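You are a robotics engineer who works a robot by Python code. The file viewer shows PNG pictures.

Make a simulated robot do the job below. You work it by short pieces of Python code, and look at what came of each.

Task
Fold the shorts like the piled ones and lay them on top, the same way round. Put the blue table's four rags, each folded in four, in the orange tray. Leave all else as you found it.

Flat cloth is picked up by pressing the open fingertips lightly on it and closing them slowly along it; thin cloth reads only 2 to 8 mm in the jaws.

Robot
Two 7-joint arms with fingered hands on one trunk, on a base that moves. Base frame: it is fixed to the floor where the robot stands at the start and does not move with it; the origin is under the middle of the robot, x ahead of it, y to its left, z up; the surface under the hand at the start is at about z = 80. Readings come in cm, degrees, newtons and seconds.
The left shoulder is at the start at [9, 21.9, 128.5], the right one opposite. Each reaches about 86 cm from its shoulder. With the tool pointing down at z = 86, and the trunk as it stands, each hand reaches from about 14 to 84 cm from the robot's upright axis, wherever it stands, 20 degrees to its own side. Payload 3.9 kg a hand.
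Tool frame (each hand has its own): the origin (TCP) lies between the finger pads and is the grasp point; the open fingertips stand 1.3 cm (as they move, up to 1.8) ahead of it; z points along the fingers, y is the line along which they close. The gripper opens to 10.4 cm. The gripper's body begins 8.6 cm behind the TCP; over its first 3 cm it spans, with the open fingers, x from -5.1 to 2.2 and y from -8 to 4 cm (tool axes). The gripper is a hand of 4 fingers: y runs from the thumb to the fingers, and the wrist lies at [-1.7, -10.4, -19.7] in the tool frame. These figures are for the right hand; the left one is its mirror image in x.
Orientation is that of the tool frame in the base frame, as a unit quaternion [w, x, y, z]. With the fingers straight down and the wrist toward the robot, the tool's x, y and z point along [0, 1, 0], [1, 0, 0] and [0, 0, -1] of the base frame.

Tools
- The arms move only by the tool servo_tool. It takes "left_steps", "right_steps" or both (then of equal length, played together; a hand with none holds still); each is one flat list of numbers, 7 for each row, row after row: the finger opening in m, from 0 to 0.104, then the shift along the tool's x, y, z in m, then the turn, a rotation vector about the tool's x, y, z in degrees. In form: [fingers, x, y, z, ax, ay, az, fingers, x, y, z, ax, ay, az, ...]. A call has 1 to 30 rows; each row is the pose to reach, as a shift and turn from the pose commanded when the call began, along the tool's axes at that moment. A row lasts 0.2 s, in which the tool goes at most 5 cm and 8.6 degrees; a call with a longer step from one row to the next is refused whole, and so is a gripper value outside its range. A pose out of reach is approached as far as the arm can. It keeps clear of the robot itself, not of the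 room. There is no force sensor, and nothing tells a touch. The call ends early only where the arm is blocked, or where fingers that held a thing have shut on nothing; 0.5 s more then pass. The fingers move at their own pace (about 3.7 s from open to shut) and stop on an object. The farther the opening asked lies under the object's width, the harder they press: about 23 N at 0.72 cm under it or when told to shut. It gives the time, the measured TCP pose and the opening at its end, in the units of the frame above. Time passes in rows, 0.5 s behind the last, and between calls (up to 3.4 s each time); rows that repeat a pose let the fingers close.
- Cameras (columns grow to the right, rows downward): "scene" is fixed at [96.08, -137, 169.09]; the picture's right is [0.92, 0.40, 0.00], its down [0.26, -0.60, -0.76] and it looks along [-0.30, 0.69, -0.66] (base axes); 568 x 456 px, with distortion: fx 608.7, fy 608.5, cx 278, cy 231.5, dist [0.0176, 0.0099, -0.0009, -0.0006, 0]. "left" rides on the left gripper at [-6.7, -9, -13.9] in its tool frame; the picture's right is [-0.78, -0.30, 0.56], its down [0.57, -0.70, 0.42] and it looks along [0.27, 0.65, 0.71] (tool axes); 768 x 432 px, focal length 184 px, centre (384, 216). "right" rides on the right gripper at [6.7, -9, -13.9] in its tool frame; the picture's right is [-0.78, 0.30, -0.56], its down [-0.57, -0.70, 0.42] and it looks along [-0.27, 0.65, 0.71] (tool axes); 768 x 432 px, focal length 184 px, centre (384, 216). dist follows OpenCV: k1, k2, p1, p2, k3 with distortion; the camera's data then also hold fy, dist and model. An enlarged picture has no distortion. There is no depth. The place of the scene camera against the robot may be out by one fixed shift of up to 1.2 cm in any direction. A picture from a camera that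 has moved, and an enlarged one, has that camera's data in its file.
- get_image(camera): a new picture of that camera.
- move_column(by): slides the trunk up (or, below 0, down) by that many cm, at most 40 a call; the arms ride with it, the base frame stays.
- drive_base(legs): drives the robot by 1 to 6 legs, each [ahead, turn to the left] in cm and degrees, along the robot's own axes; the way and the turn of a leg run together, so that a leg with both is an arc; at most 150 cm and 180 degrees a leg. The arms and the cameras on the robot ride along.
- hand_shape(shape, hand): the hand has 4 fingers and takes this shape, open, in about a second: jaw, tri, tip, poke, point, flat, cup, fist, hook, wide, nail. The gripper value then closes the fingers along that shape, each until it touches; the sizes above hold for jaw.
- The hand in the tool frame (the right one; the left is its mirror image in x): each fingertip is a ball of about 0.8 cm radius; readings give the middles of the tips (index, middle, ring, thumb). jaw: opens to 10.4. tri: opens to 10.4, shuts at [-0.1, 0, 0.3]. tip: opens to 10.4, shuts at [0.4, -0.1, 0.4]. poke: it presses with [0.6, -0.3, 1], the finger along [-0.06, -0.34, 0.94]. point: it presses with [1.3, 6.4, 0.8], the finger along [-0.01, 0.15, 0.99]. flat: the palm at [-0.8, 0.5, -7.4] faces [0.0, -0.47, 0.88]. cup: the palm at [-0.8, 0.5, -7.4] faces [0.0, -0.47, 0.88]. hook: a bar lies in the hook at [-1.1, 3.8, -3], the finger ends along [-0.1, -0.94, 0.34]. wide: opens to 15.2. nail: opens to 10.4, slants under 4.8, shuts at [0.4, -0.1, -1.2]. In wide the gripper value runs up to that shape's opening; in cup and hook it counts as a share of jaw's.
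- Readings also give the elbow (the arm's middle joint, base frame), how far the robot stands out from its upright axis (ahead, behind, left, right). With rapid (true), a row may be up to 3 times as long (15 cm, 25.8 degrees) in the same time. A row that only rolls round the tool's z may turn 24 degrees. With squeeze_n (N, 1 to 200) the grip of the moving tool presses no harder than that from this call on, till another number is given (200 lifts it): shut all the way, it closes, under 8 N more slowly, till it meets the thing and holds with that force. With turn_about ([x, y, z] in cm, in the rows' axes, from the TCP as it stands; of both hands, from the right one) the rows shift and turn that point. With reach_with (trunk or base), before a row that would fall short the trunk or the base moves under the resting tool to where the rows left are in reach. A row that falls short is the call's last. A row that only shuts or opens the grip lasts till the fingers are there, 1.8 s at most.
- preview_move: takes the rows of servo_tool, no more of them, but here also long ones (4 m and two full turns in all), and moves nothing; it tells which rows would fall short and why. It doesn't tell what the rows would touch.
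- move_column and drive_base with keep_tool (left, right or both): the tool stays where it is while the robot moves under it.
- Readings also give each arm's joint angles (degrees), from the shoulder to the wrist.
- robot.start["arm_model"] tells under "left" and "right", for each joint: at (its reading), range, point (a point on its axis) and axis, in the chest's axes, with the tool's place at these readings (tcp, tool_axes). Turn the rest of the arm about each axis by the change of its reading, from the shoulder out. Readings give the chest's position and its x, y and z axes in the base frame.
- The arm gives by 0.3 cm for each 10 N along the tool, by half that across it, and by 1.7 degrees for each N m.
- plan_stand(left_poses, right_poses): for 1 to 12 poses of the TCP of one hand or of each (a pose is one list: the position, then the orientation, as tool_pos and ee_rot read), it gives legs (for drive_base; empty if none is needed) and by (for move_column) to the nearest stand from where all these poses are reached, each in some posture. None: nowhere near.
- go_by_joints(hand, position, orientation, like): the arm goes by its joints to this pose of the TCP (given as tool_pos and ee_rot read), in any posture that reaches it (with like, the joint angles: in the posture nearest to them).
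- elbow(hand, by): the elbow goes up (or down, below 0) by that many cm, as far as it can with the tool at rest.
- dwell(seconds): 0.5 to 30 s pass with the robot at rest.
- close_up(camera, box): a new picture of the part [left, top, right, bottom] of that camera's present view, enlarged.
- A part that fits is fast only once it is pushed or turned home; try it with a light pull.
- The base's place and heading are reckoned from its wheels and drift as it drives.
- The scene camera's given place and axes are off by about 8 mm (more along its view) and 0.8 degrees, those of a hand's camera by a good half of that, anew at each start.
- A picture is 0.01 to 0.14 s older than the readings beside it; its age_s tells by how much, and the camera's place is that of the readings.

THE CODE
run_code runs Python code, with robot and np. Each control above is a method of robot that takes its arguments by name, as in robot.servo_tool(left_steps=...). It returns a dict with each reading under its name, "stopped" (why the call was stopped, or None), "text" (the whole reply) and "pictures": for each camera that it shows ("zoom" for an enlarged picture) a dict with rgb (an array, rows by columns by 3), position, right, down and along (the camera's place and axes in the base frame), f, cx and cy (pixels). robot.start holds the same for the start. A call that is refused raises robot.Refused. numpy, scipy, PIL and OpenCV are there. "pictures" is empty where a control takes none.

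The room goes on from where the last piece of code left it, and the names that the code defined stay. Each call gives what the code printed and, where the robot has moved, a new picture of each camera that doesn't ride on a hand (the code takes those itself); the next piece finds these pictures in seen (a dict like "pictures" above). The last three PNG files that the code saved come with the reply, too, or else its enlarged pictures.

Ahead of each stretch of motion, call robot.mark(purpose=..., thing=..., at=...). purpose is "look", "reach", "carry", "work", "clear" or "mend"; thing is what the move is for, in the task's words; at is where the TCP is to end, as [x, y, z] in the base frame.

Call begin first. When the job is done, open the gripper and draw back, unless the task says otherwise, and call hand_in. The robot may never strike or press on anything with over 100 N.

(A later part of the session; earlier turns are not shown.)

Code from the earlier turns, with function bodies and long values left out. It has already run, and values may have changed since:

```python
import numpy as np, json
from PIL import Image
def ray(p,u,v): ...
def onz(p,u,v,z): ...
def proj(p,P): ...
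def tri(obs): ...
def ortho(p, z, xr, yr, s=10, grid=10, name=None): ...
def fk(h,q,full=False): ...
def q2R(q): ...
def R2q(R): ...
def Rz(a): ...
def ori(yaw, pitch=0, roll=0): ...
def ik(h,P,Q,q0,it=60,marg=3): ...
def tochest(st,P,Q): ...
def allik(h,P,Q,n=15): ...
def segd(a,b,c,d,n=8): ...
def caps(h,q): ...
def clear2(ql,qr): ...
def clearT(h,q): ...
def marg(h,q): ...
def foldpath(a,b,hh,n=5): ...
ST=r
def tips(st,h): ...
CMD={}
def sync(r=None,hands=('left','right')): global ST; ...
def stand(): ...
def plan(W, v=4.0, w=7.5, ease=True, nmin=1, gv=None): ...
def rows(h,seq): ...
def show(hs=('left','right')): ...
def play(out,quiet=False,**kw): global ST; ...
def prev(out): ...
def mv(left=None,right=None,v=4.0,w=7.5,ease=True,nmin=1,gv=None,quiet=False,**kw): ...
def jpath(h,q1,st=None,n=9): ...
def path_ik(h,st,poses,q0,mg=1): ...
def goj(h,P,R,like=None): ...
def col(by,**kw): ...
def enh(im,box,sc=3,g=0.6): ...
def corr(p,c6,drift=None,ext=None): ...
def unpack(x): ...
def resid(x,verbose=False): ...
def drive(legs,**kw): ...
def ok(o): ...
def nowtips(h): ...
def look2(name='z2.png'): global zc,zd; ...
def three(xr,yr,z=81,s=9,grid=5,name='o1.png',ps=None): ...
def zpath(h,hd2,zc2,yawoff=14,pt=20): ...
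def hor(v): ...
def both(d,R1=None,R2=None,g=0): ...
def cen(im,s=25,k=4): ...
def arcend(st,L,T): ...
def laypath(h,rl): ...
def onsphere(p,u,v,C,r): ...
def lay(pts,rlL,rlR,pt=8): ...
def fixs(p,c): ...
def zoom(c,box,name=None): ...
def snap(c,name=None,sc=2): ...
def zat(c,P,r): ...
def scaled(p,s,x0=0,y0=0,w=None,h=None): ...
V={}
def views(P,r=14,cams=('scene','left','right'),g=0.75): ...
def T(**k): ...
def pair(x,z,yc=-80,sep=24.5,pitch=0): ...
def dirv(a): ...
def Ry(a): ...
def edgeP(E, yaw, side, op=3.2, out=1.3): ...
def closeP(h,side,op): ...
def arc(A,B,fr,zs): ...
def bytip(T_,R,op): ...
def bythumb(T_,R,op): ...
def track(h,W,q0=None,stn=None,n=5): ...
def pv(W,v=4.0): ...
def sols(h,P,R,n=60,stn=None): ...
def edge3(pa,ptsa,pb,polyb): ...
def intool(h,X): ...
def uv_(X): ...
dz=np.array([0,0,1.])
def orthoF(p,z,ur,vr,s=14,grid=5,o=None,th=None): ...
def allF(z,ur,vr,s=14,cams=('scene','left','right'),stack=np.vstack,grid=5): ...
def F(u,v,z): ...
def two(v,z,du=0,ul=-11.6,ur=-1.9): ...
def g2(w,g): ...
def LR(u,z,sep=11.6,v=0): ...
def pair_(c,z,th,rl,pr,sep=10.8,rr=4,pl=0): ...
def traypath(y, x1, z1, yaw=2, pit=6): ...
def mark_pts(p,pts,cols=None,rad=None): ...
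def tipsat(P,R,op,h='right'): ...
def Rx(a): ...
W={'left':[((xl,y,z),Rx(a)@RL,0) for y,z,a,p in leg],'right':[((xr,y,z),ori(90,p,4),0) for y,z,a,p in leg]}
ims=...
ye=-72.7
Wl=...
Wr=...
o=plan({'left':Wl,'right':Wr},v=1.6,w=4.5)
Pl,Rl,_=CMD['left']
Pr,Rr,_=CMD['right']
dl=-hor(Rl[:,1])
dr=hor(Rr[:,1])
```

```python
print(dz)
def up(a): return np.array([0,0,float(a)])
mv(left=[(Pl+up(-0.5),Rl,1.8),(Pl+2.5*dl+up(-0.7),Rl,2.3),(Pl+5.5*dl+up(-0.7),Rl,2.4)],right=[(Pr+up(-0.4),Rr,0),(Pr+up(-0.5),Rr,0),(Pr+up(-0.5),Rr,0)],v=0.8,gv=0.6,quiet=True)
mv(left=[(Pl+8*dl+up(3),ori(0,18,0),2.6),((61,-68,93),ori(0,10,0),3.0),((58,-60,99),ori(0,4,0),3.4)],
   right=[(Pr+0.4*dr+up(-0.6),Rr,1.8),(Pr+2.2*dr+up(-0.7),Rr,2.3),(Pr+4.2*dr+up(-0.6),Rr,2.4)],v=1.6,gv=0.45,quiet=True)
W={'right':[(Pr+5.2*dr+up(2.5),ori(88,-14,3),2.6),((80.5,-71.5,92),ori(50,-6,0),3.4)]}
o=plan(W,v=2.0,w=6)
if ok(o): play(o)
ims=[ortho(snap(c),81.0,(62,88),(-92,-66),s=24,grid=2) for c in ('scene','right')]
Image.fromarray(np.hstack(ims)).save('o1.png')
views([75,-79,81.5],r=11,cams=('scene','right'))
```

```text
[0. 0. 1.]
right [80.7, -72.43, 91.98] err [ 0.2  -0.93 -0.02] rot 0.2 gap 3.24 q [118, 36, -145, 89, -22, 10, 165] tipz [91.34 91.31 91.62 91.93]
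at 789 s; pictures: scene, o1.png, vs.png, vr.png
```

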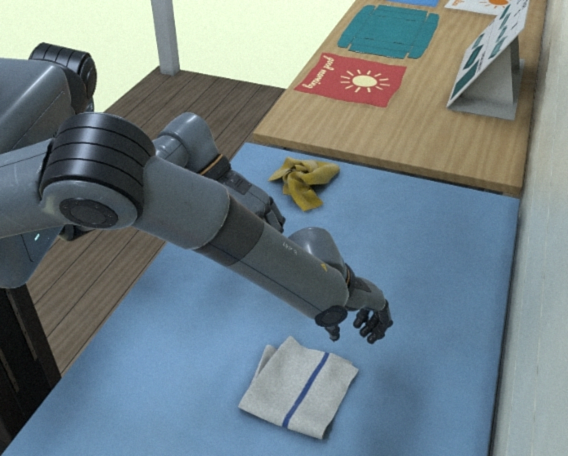

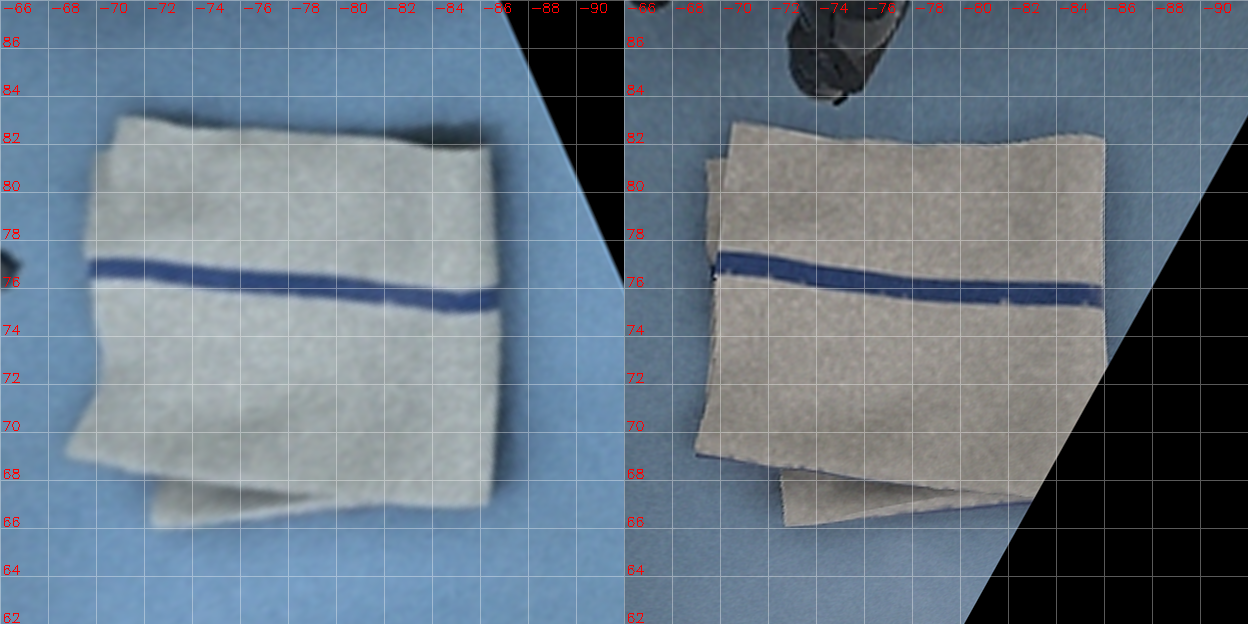

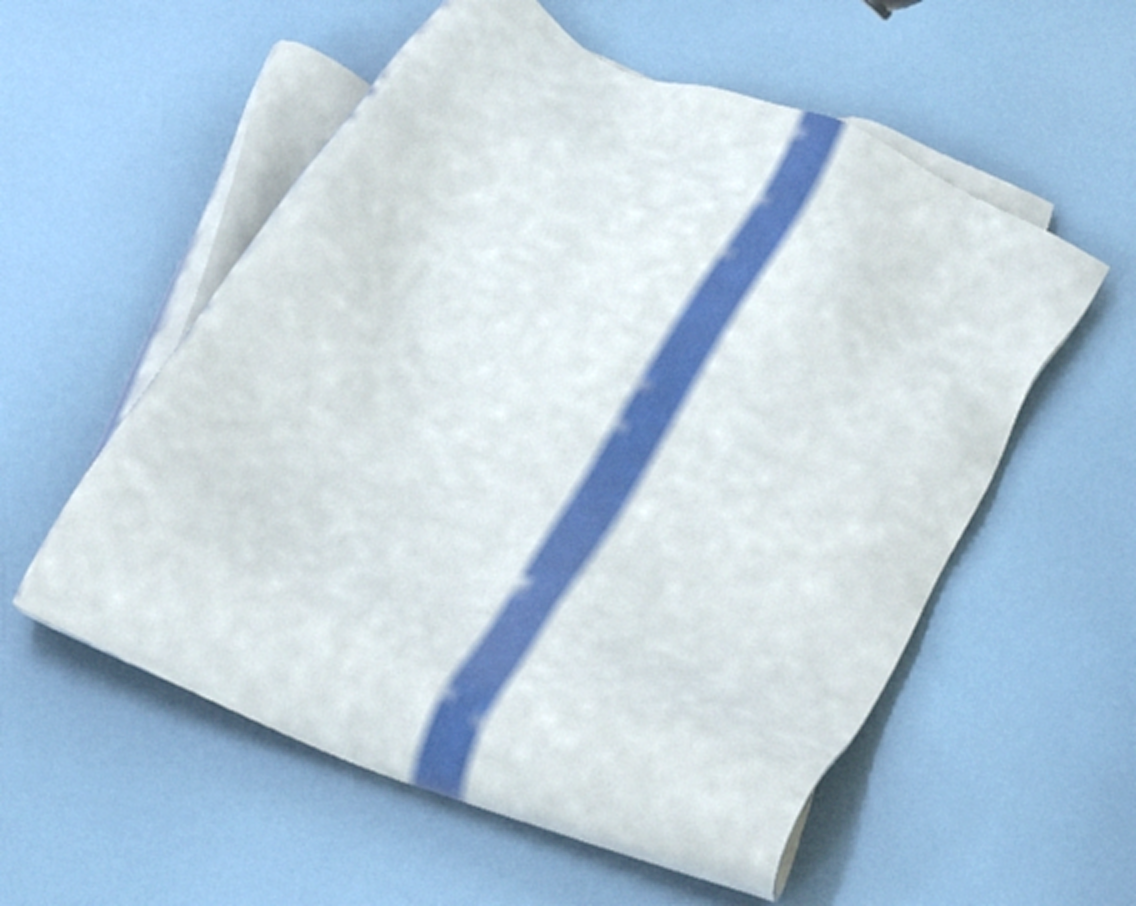

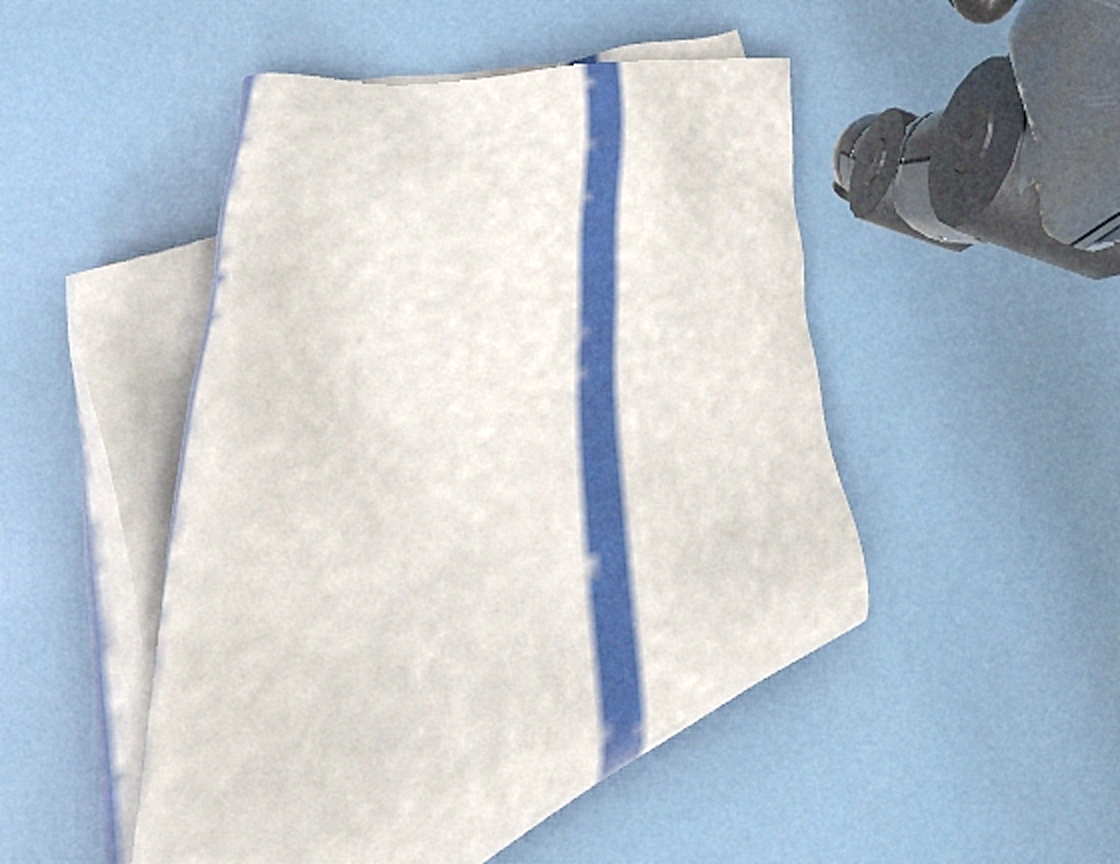

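```python
sync(ST,['right'])
T(s=(1108,268),r=(790,59)); T(s=(1051,205),r=(737,31)); T(s=(283,42),r=(67,275)); T(s=(825,116),r=(603,62))
try:
    S=sols('right',np.array([80,-73.5,81.7]),ori(45,-5,0))
    print(S if S is not None else '')
except Exception as e: print(e)
q0=[30,40,-40,90,-30,-45,130]
Wt=[((80,-73.5,81.7),ori(45,-5,0),0),((80,-73.5,90),ori(40,0,0),0),((76,-90,103),ori(10,0,0),0),((74,-120,104),ori(-30,0,0),0),((84,-137,93),ori(-45,0,0),0),((95,-148.5,84),ori(-45,10,0),0)]
sv=CMD['right']; CMD['right']=[np.array(Wt[0][0],float),Wt[0][1],0]
track('right',Wt,q0=q0)
CMD['right']=sv
```

```text
[ 83.2 -70.6  80.5] [0.08 0.08]
[ 81.6 -69.4  80.2] [0.07 0.07]
[ 66.3 -72.7  81.4] [0.07 0.07]
[ 77.  -69.9  81.3] [0.07 0.07]
[array([ 21.1773524 ,   1.22524933, -23.08668701,  90.18790266,
         9.50111259, -75.79214198,   1.56887625]), array([ 25.67082224,  15.02185429, -34.63283233,  92.56883006,
        20.05807611, -72.18986628,  14.03243801]), array([ 35.49828353,  30.73912687, -51.02047759,  95.26610786,
        31.50221529, -64.2647903 ,  29.55994012]), array([ 104.01164736,   32.3620004 , -143.37675369,   92.44880953,
         15.63099153,  -10.36446277,  125.85883719]), array([ 53.16295175,  43.38864855, -74.64707919,  97.51790414,
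        40.79725265, -51.58294576,  47.11958999]), array([  23.52460172,    7.60516296,  -10.25944439,   84.55079358,
       -160.53159823,   73.853096  ,  167.54621009]), array([  93.94356874,   38.67915631, -120.39005524,   78.41403319,
        -92.0636714 ,   20.39434075, -141.41285105]), array([  57.23576989,   43.14684813,  -67.57109575,   80.28748448,
       -120.80484165,   48.26397544, -156.2089892 ]), array([  69.32739056,   45.06743892,  -84.54561365,   79.71889945,
       -112.51749843,   39.96185713, -149.972243  ])]
right [ 80. -74.  82.] [ 57  45 -80  98  42 -49  51] 0.0
right [ 80. -74.  90.] [ 56  50 -71 109  39 -58  56] 0.0
right [ 76. -90. 103.] [ 51  83 -53 141  50 -78  80] 0.0
right [  74. -120.  104.] [ -15   54   25  139   34 -103   59] 0.2
right [  84. -137.   93.] [-13  67  12  98  35 -73  65] 0.0
right [  95. -148.   84.] [ 25  59 -17  38  28 -38  53] 0.0
at 789 s; pictures: none, as the robot has not moved
```

```python
Pw=np.array([86,-84,98.]); Rw=ori(45,-5,0)
q1,e=ik('right',*tochest(stand(),Pw,Rw),np.array([25,25,-35,105,20,-72,20.]),it=100); print(q1.round(),e)
r=jpath('right',q1); print(r)
```

```text
[ 37.  37. -24. 104.  47. -86.  13.] 0.0027656330071686446
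[ 81. -72.  92.] [  62. -101.  136.] [-0.1 -0.1 -1. ]
[ 76. -62.  93.] [  64. -101.  132.] [ 0.   0.2 -1. ]
[ 74. -55.  96.] [  65. -102.  127.] [ 0.1  0.3 -0.9]
[ 76. -53. 101.] [  66. -103.  123.] [ 0.3  0.4 -0.9]
[ 79. -54. 104.] [  66. -105.  118.] [ 0.4  0.3 -0.9]
[ 83. -59. 104.] [  65. -107.  114.] [ 0.4  0.2 -0.9]
[ 86. -66. 103.] [  63. -109.  111.] [ 0.3  0.1 -1. ]
[ 87. -74. 101.] [  61. -111.  107.] [ 0.1  0.  -1. ]
[ 86. -84.  98.] [  58. -114.  104.] [-0.1 -0.  -1. ]
None
at 789 s; pictures: none, as the robot has not moved
```

```python
robot.mark(purpose='mend',thing='white rag',at=[75.4,-70.4,81.5])
R=ori(-90,5,0)
Pf=bytip((75.4,-72.85,81.2),R,3.2)[0]; print(Pf)
W={'left':[((68,-62,96),ori(-50,5,0),3.2),(np.array([Pf[0],Pf[1],87.]),R,3.2)],'right':[((86,-78,96),ori(45,0,0),3.6),((90,-90,99),ori(35,4,0),3.6)]}
o=plan(W,v=3,w=6.5)
if ok(o):
    play(o)
    r=robot.elbow(hand='right',by=-18); ST=r; print(r['stopped']); show(['right']); print(r['right_elbow'])
    ims=[ortho(snap(c),81.0,(62,88),(-90,-62),s=24,grid=2) for c in ('scene','left')]
    Image.fromarray(np.hstack(ims)).save('o1.png')
    views([75,-72,81.5],r=9,cams=('left',))
```

```text
[ 75.4        -70.42601354  81.3693802 ]
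left [77.6, -74.9, 84.98] err [ 2.2  -4.47 -2.02] rot 3.1 gap 3.28 q [42, 12, -31, 77, 70, -84, -65] tipz [84.71 84.87 85.38 84.44]
right [90.12, -90.04, 99.07] err [ 0.12 -0.04  0.07] rot 0.1 gap 3.44 q [120, 67, -147, 93, -37, 10, 164] tipz [98.76 98.8  99.14 98.57]
None
right [90.11, -90.03, 99.02] err [ 0.11 -0.03  0.02] rot 0.3 gap 3.44 q [118, 68, -144, 92, -44, 12, 170] tipz [98.7  98.74 99.08 98.53]
[59.2, -116.69, 136.5]
at 793 s; pictures: scene, o1.png, vl.png
```

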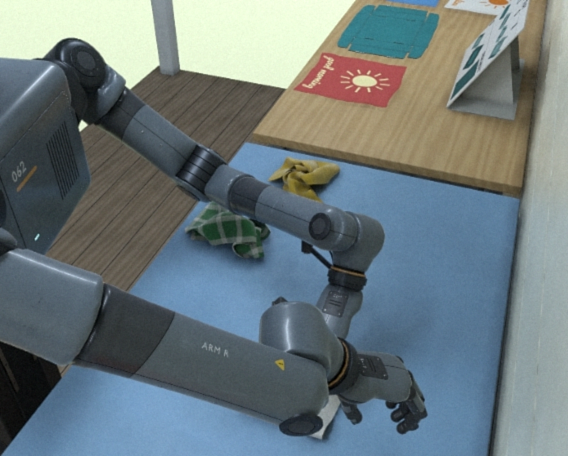

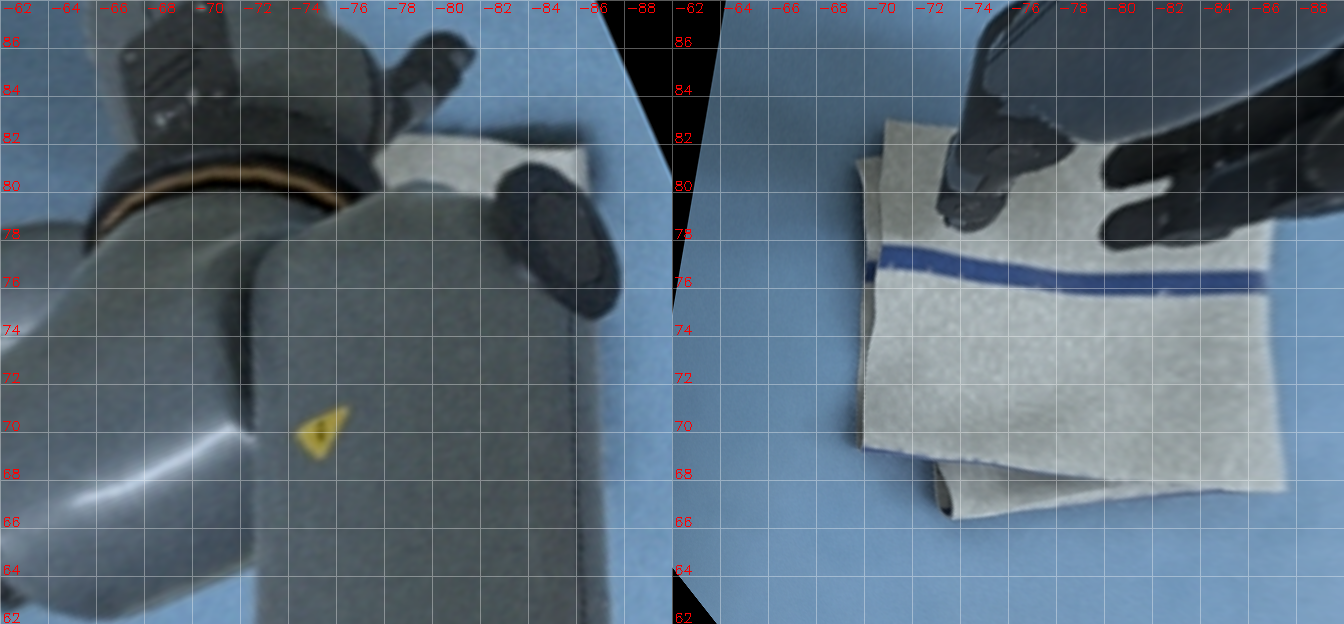

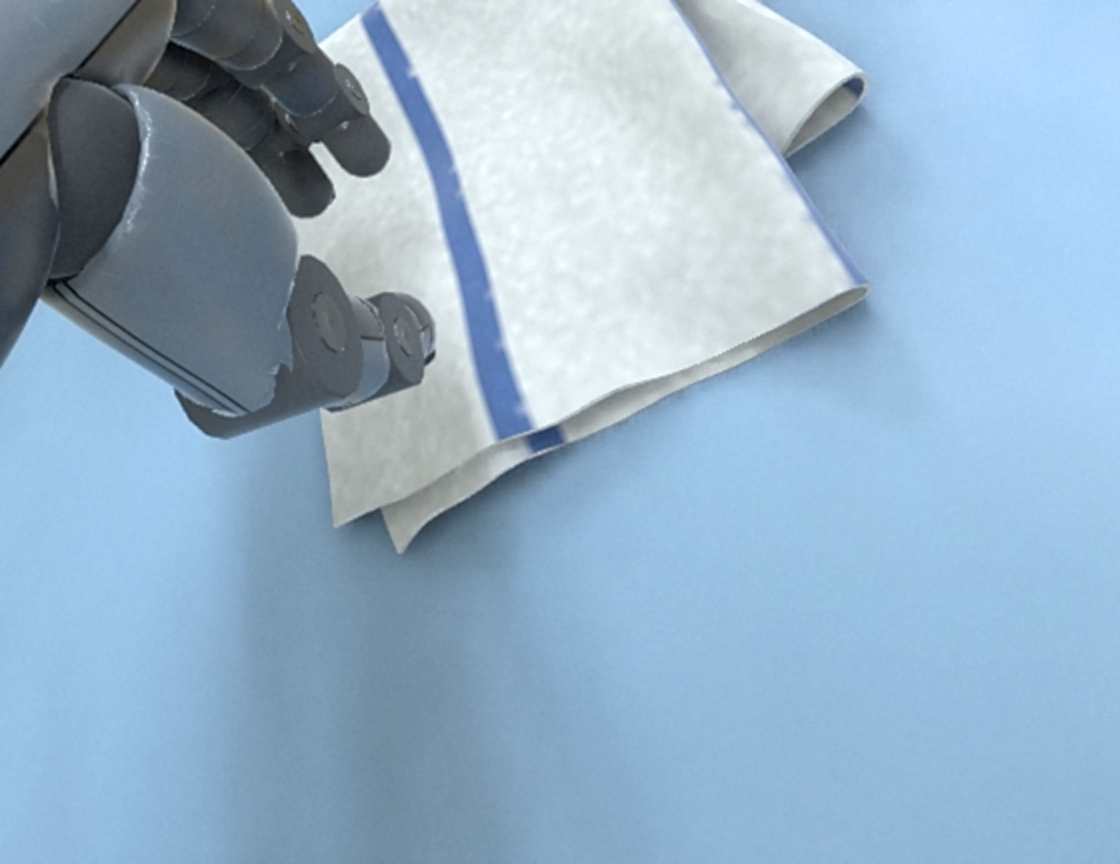

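```python
sync(ST,['left','right'])
_play0=play
def play(out,quiet=False,tol=0.8,**kw):
    global ST
    N=len(next(iter(out.values()))); k=int(np.ceil(N/30)); m=int(np.ceil(N/k))
    for a in range(0,N,m):
        args={h+'_steps':rows(h,out[h][a:a+m]) for h in out}
        r=robot.servo_tool(**args,**kw); ST=r
        for h in out: CMD[h]=list(out[h][a:a+m][-1])
        bad=[h for h in out if np.linalg.norm(np.array(r[h+'_tool_pos'])-CMD[h][0])>tol]
        short='short' in r['text'].split('left_tool_pos')[0]
        if r['stopped'] or bad or short:
            print('STOPPED',r['stopped'],bad); print(r['text'][:500]); show(list(out))
            gs={h:CMD[h][2] for h in out}; sync(r,list(out))
            for h in out: CMD[h][2]=gs[h]
            raise RuntimeError('stopped')
    if not quiet: show(list(out))
    return r
print(CMD['left'][2],CMD['right'][2])
R=ori(-90,5,0)
Pf=bytip((75.4,-72.8,81.25),R,3.2)[0]
mv(left=[(Pf+up(2.6),R,3.2),(Pf,R,3.2)],v=1.2)
views([75,-72,81.5],r=7,cams=('left',))
```

```text
3.2 3.6
left [75.42, -70.45, 81.47] err [ 0.02 -0.07  0.05] rot 0.5 gap 3.28 q [38, 16, -29, 76, 72, -85, -69] tipz [81.25 81.31 81.73 80.92]
at 795 s; pictures: scene, vl.png
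```

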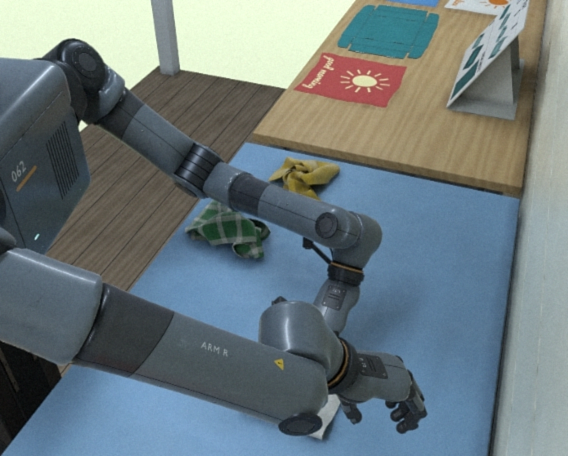

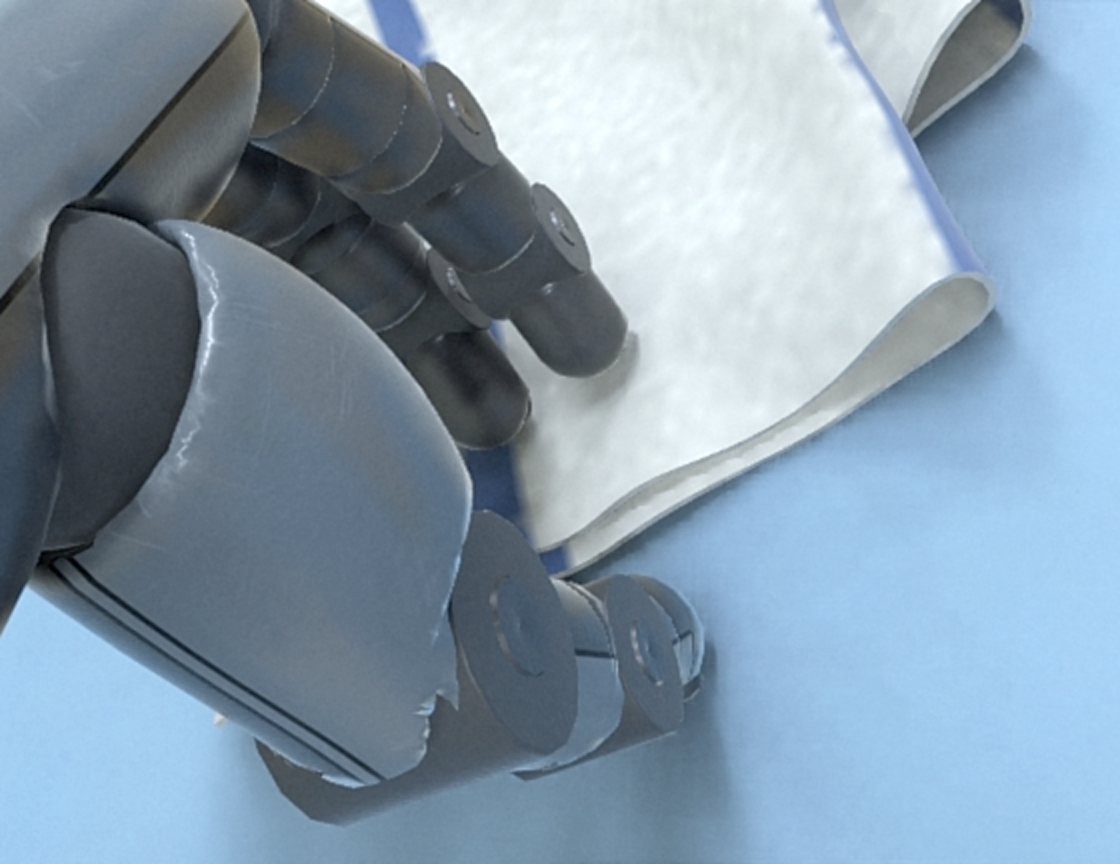

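```python
W=closeP('left',-1,3.2); W[0]=(W[0][0]+up(-0.15),None,0)
mv(left=W,v=0.25,gv=0.4,ease=False)
P,R,_=CMD['left']; print(P,tips(ST,'left').round(1))
if ST['left_finger_gap']>0.1:
    mv(left=[(P+[-0.4,-1.0,3],ori(-90,10,0),0),(P+[-1.8,-4.6,5.8],ori(-90,18,0),0)],v=0.9)
    views([74,-76,83],r=10,cams=('left','right'))
```

```text
left [75.43, -71.76, 81.4] err [0.03 0.02 0.13] rot 0.4 gap 0.36 q [38, 14, -30, 76, 71, -84, -68] tipz [81.16 81.28 81.33 81.39]
[ 75.4        -71.77601354  81.2693802 ] [[ 74.6 -72.8  81.2]
 [ 76.5 -72.4  81.3]
 [ 78.4 -72.3  81.3]
 [ 75.5 -71.5  81.4]]
left [73.63, -76.42, 87.01] err [ 0.03 -0.04 -0.06] rot 0.5 gap 0.0 q [34, 13, -25, 85, 78, -86, -64] tipz [86.72 86.73 87.09 86.44]
at 801 s; pictures: scene, vl.png, vr.png
```

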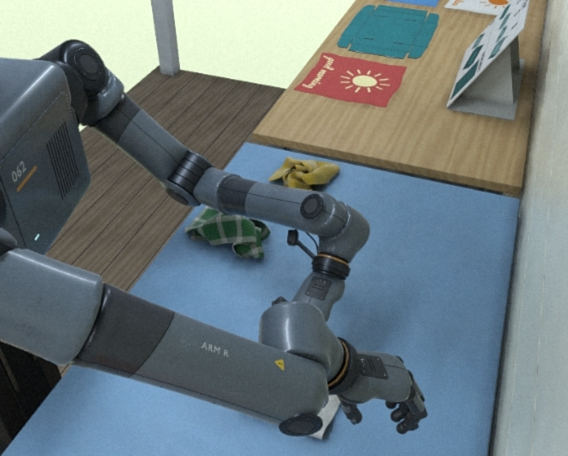

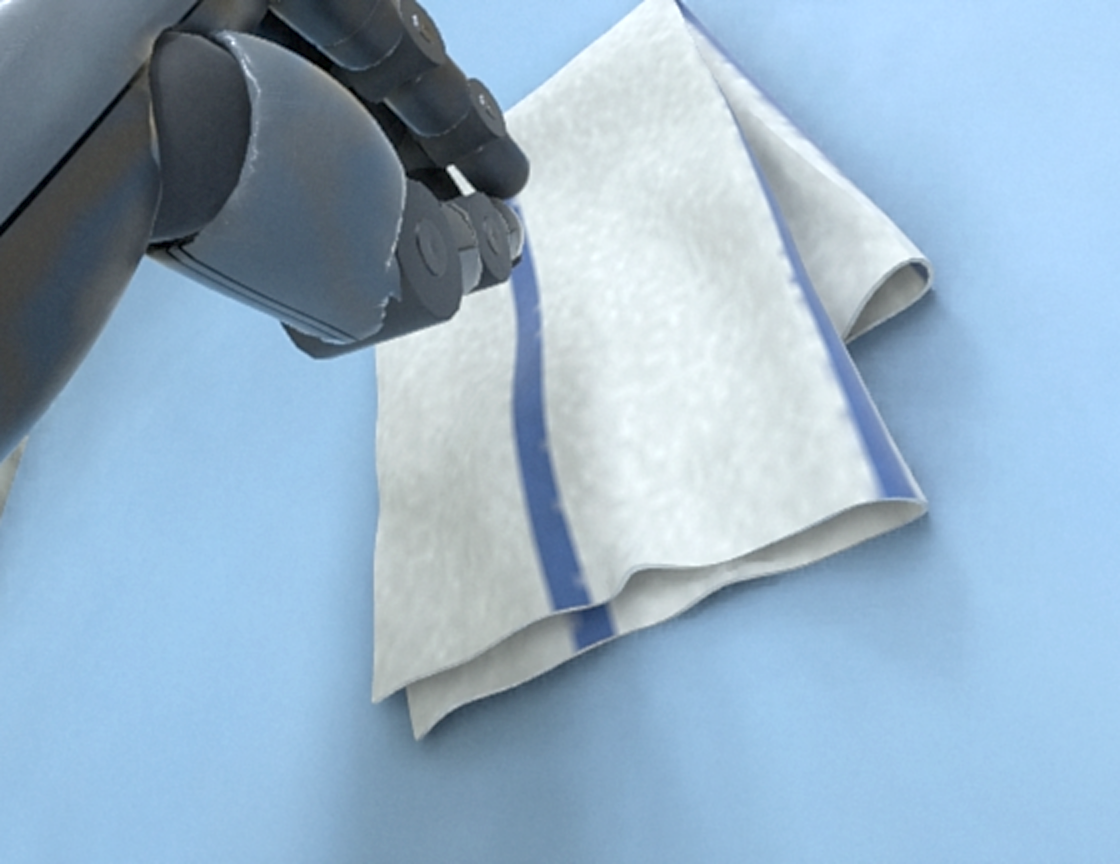

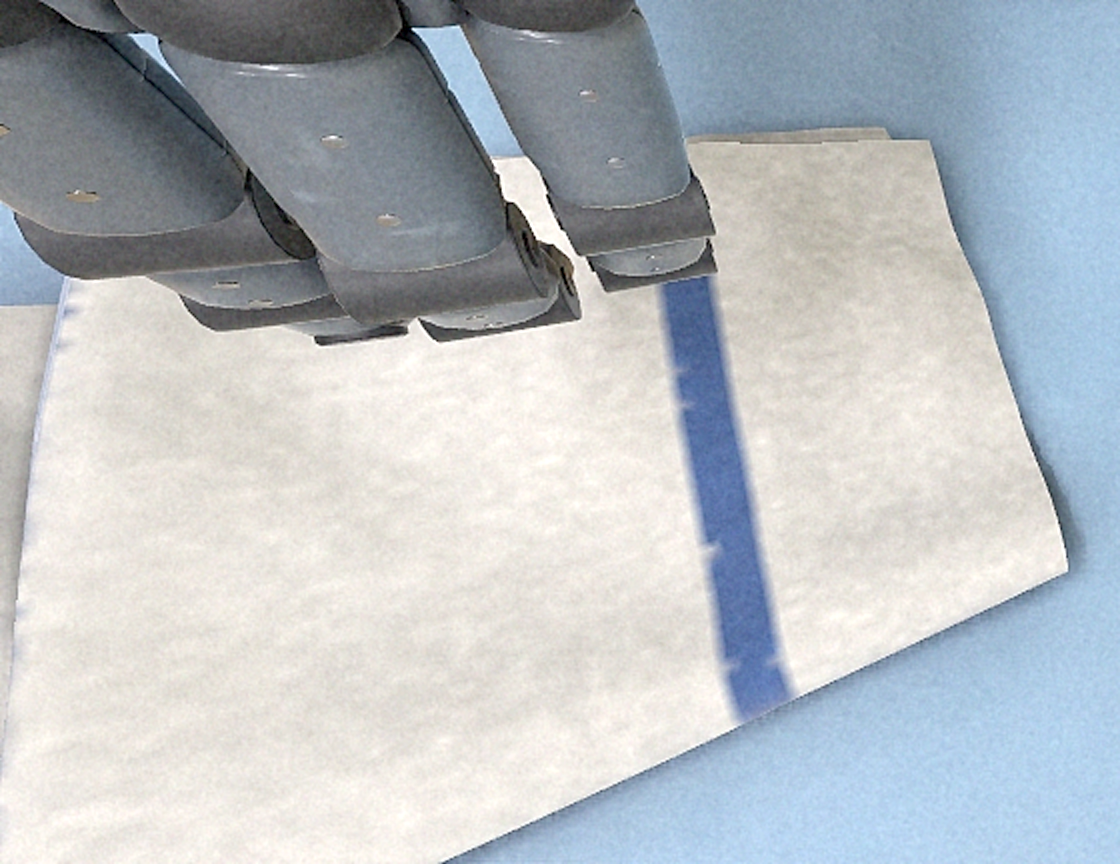

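```python
im=ortho(snap('left'),81.0,(62,88),(-90,-64),s=30,grid=2); Image.fromarray(im).save('o1.png')
for uv in [(372,702),(418,741),(575,607),(598,643),(927,508),(931,275)]:
    print([onz(V['l'],*uv,z).round(1).tolist() for z in (80.5,81.2)])
```

```text
[[82.8, -70.8, 80.5], [82.2, -70.5, 81.2]]
[[81.4, -69.7, 80.5], [80.8, -69.5, 81.2]]
[[76.7, -70.8, 80.5], [76.3, -70.5, 81.2]]
[[76.4, -70.0, 80.5], [76.0, -69.7, 81.2]]
[[69.0, -69.8, 80.5], [68.9, -69.5, 81.2]]
[[66.4, -73.6, 80.5], [66.5, -73.2, 81.2]]
at 801 s; pictures: o1.png
```

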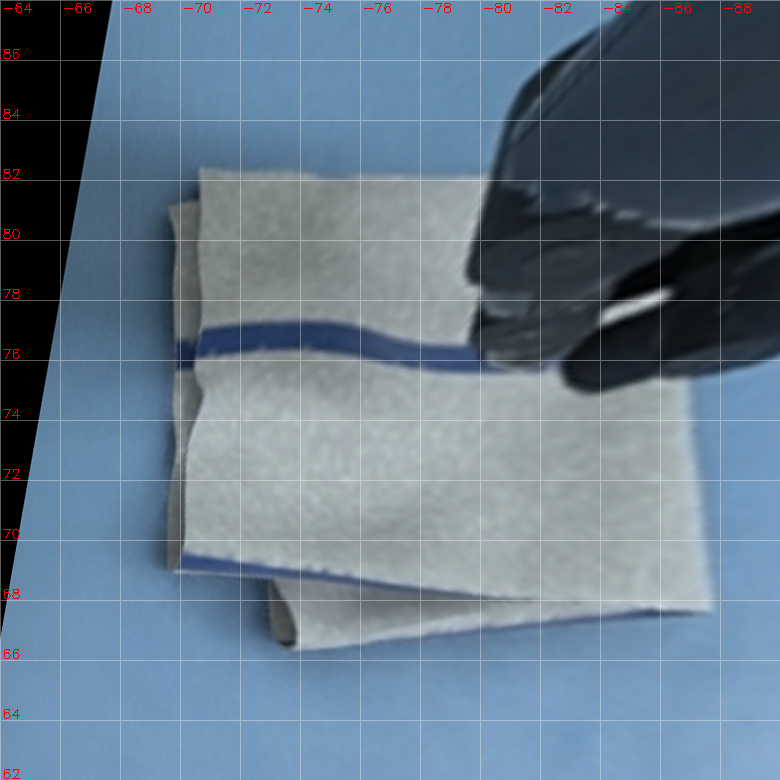

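```python
R=ori(-90,5,0)
Pf=bytip((75.3,-74.2,81.15),R,4.1)[0]
mv(left=[(Pf+up(2.4),R,4.1),(Pf,R,4.1)],v=1.2,gv=0.8)
W=closeP('left',-1,4.1); W[0]=(W[0][0]+up(-0.1),ori(-90,7,0),0)
mv(left=W,v=0.25,gv=0.4,ease=False)
P,R,_=CMD['left']; print(P,tips(ST,'left').round(1))
views([75,-73,82],r=7,cams=('left',))
```

```text
left [75.3, -71.34, 81.46] err [ 0.   -0.01  0.18] rot 0.4 gap 4.04 q [38, 15, -30, 76, 71, -85, -68] tipz [81.29 81.29 81.68 80.96]
left [75.32, -73.15, 81.32] err [0.02 0.03 0.14] rot 0.3 gap 0.8 q [38, 13, -30, 76, 72, -84, -68] tipz [81.11 81.1  81.39 81.39]
[ 75.3        -73.17772593  81.18016012] [[ 74.5 -74.3  81.1]
 [ 76.4 -74.2  81.1]
 [ 78.3 -73.8  81.4]
 [ 75.3 -73.1  81.4]]
at 806 s; pictures: scene, vl.png
```

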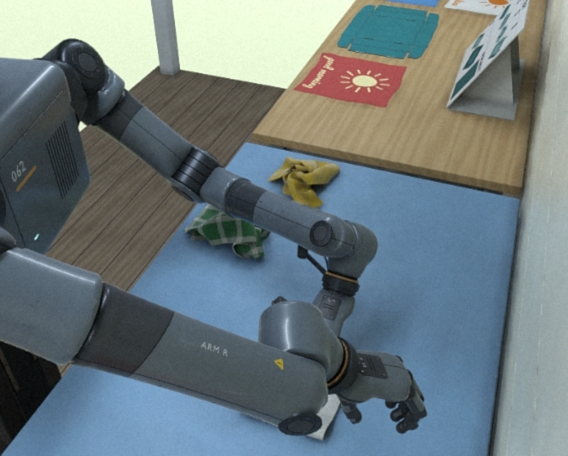

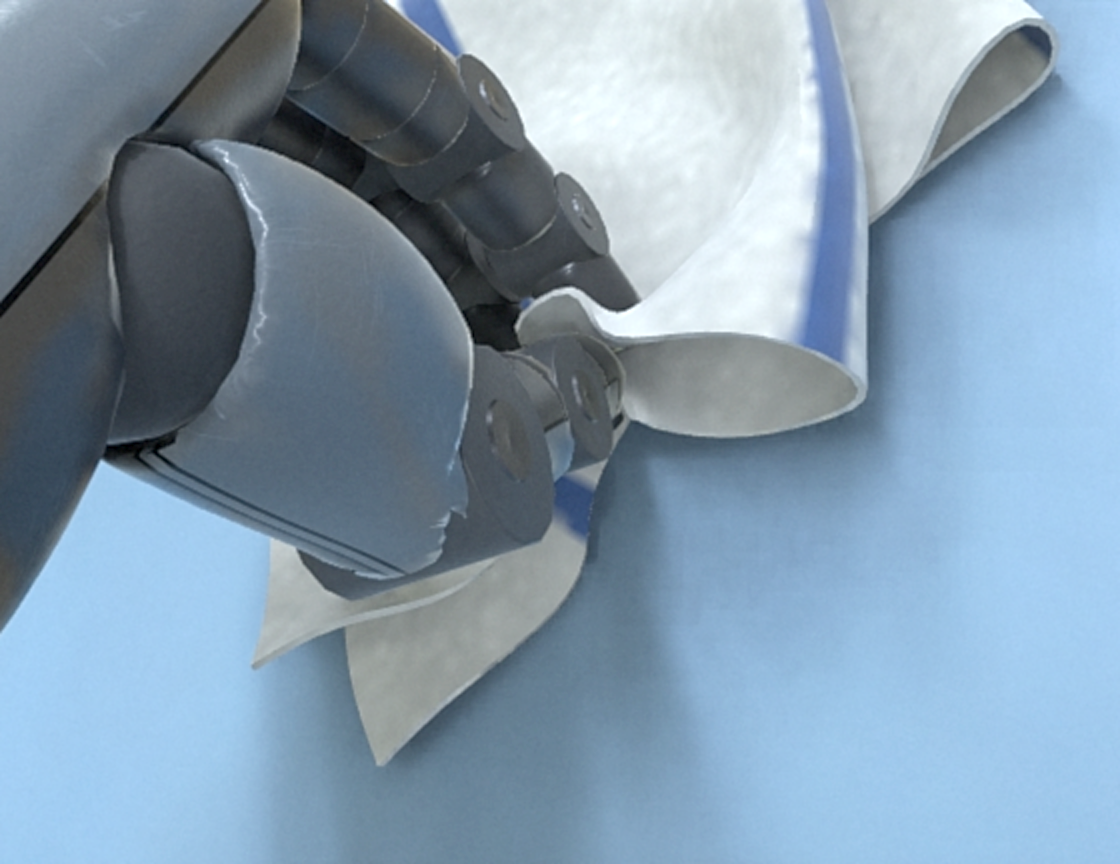

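```python
P,R,_=CMD['left']
mv(left=[(P+[-0.3,-0.8,2.8],ori(-90,10,0),0),(P+[-1.7,-4.4,5.0],ori(-90,16,0),0),(P+[-2.4,-3.6,3.2],ori(-90,17,0),0),(P+[-2.5,-2.9,1.5],ori(-90,17,0),0)],v=0.9)
views([74,-76,82],r=10,cams=('left','right'))
im=ortho(snap('left'),81.0,(62,88),(-90,-64),s=30,grid=2); Image.fromarray(im).save('o1.png')
```

```text
left [72.84, -76.12, 82.7] err [ 0.04 -0.04  0.02] rot 0.4 gap 0.76 q [32, 14, -28, 83, 78, -82, -68] tipz [82.68 82.66 82.76 82.75]
at 809 s; pictures: scene, vl.png, vr.png, o1.png
```

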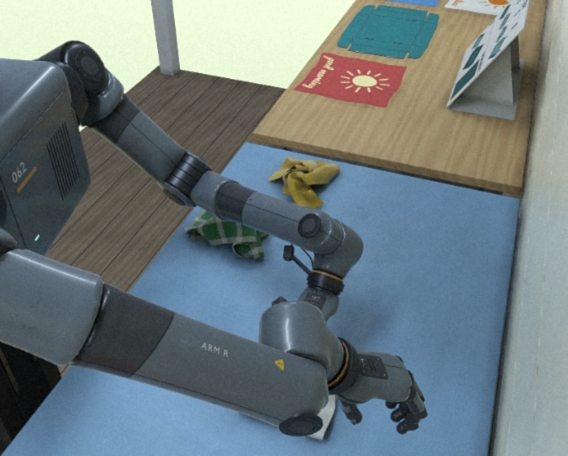

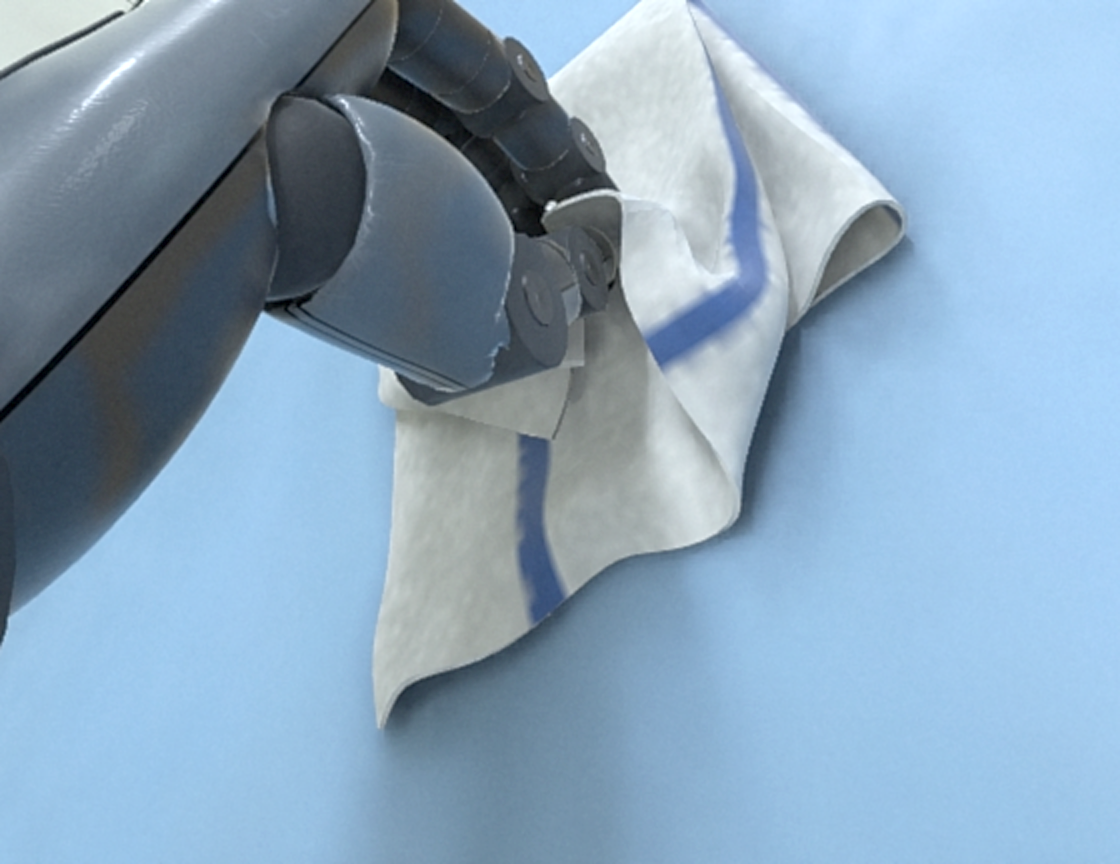

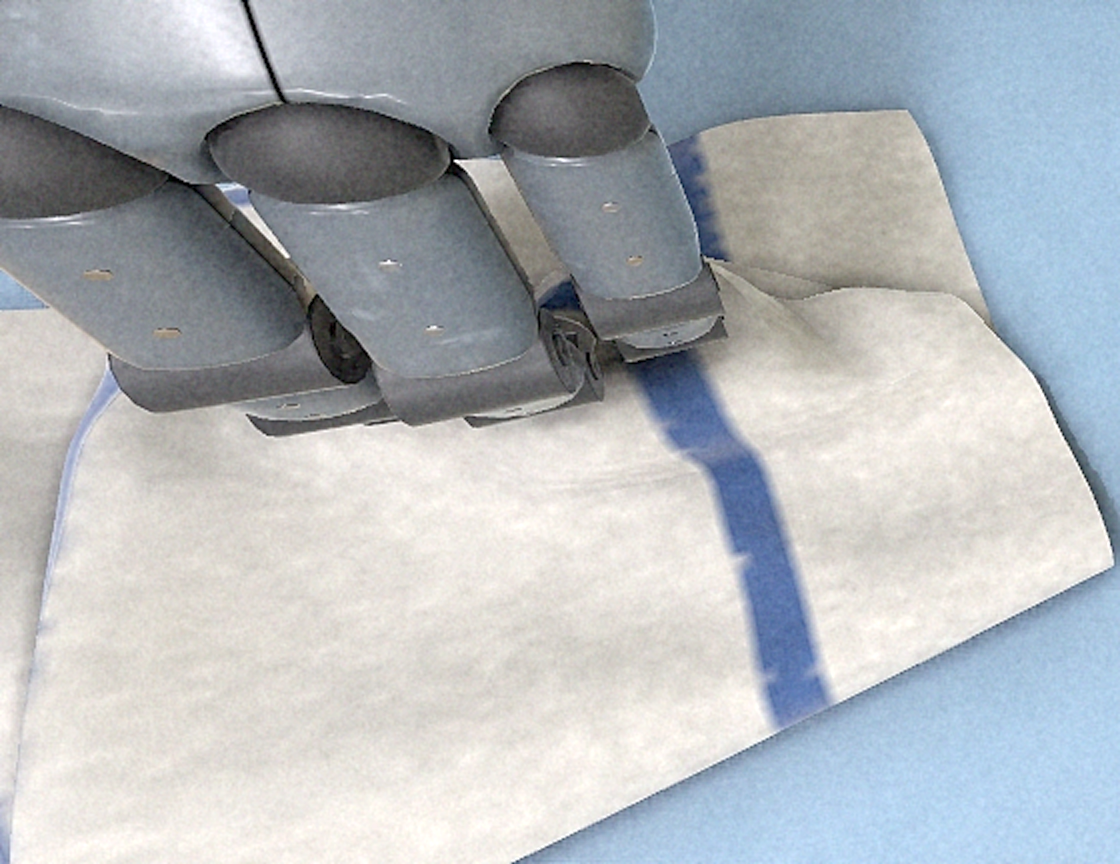

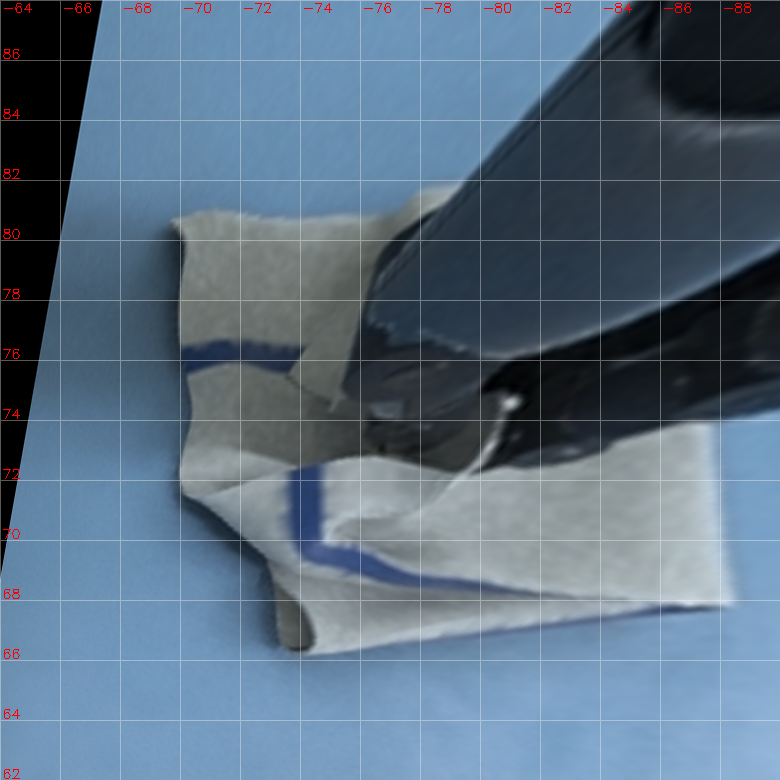

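```python
robot.mark(purpose='mend',thing='white rag',at=[75.4,-72.8,82.6])
mv(left=[((74,-75.5,86),ori(-90,15,0),0),((77,-73.5,88),ori(-90,15,0),0)],v=0.9)
views([76,-74,84],r=9,cams=('left','right'))
```

```text
left [77.05, -73.54, 88.04] err [ 0.05 -0.04  0.04] rot 0.3 gap 0.76 q [42, 14, -25, 76, 80, -87, -67] tipz [87.99 87.97 88.07 88.1 ]
at 812 s; pictures: scene, vl.png, vr.png
```

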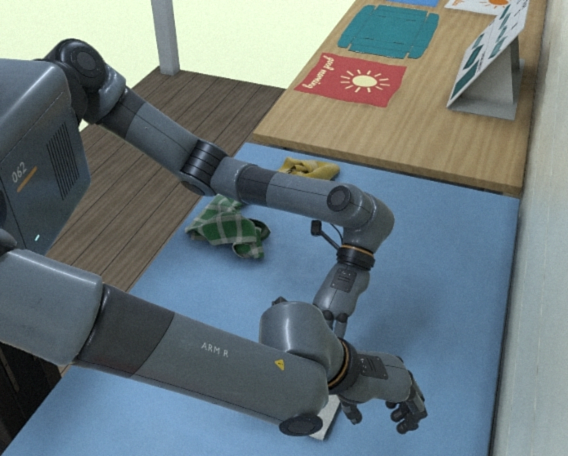

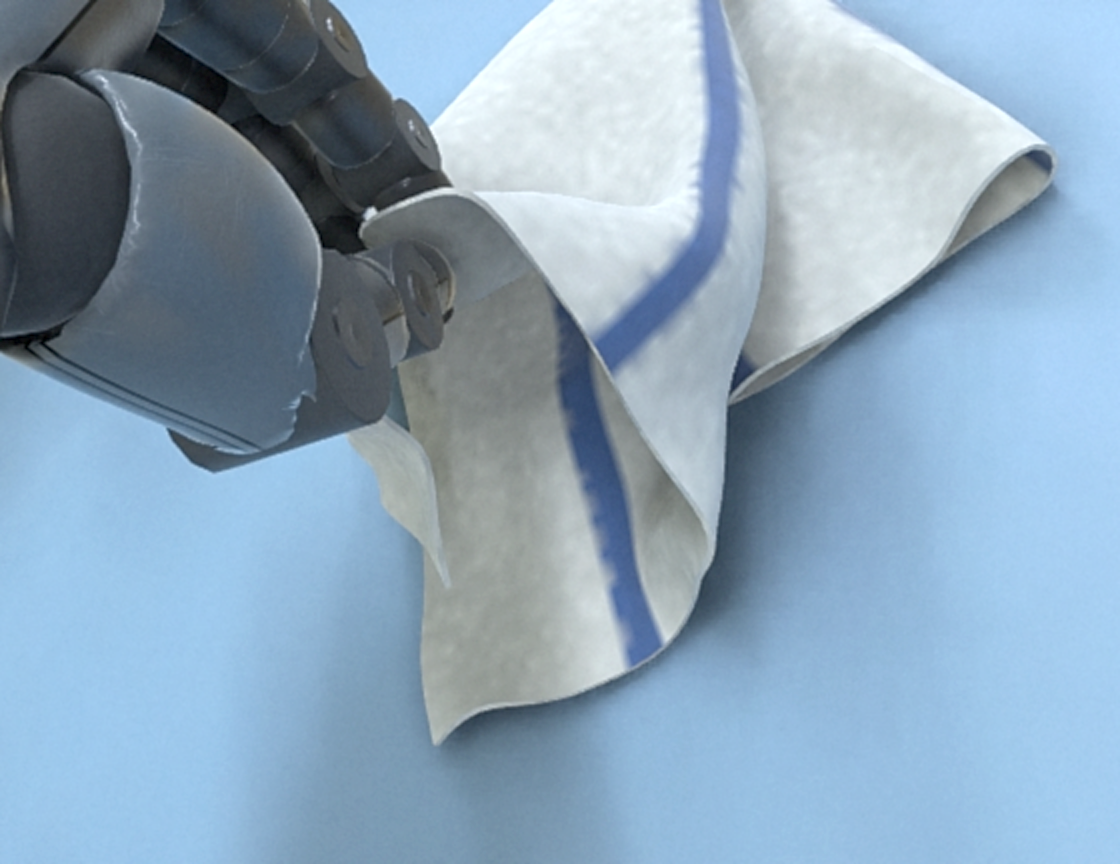

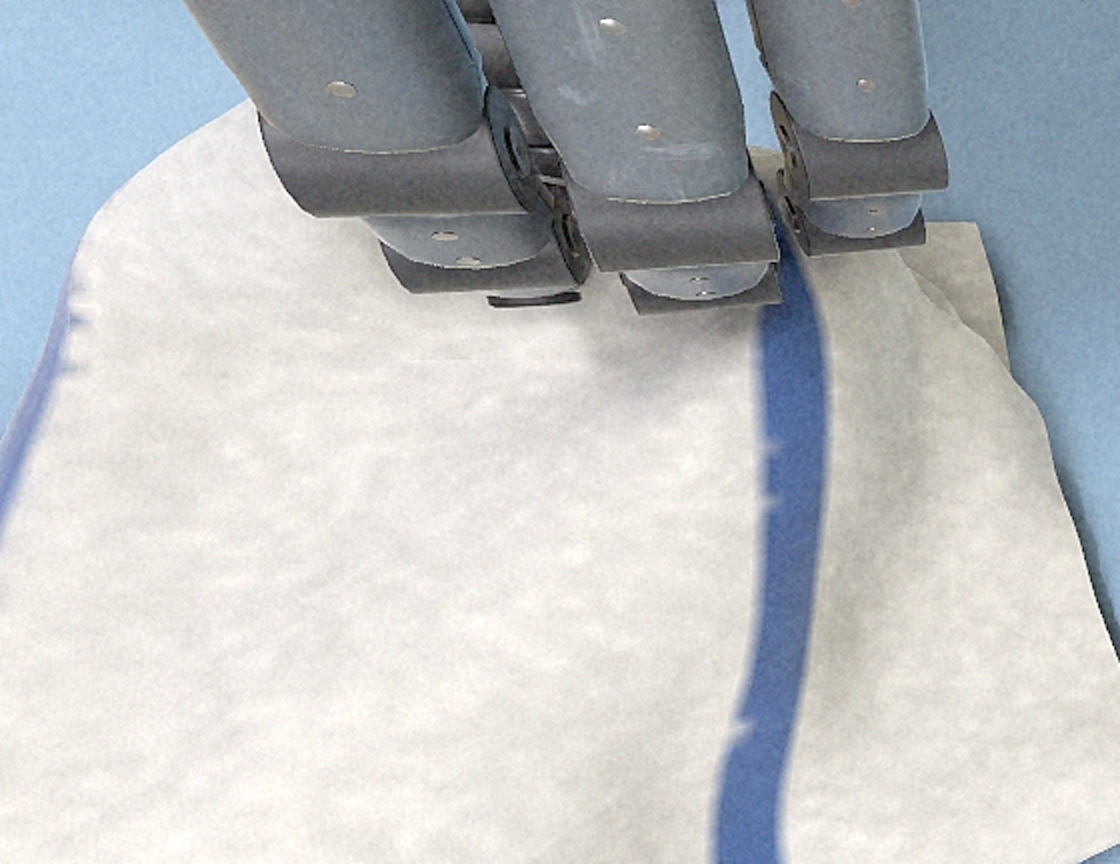

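```python
R=ori(-90,16,0)
mv(left=[((76.2,-73.4,85.5),R,0),((74.8,-73.4,83.6),R,0),((74.0,-73.6,82.6),R,0)],v=0.6)
views([75,-74,82],r=9,cams=('left',))
```

```text
left [74.05, -73.69, 82.63] err [ 0.05 -0.09  0.03] rot 0.2 gap 0.56 q [34, 15, -26, 79, 79, -84, -71] tipz [82.48 82.58 82.63 82.68]
at 815 s; pictures: scene, vl.png
```

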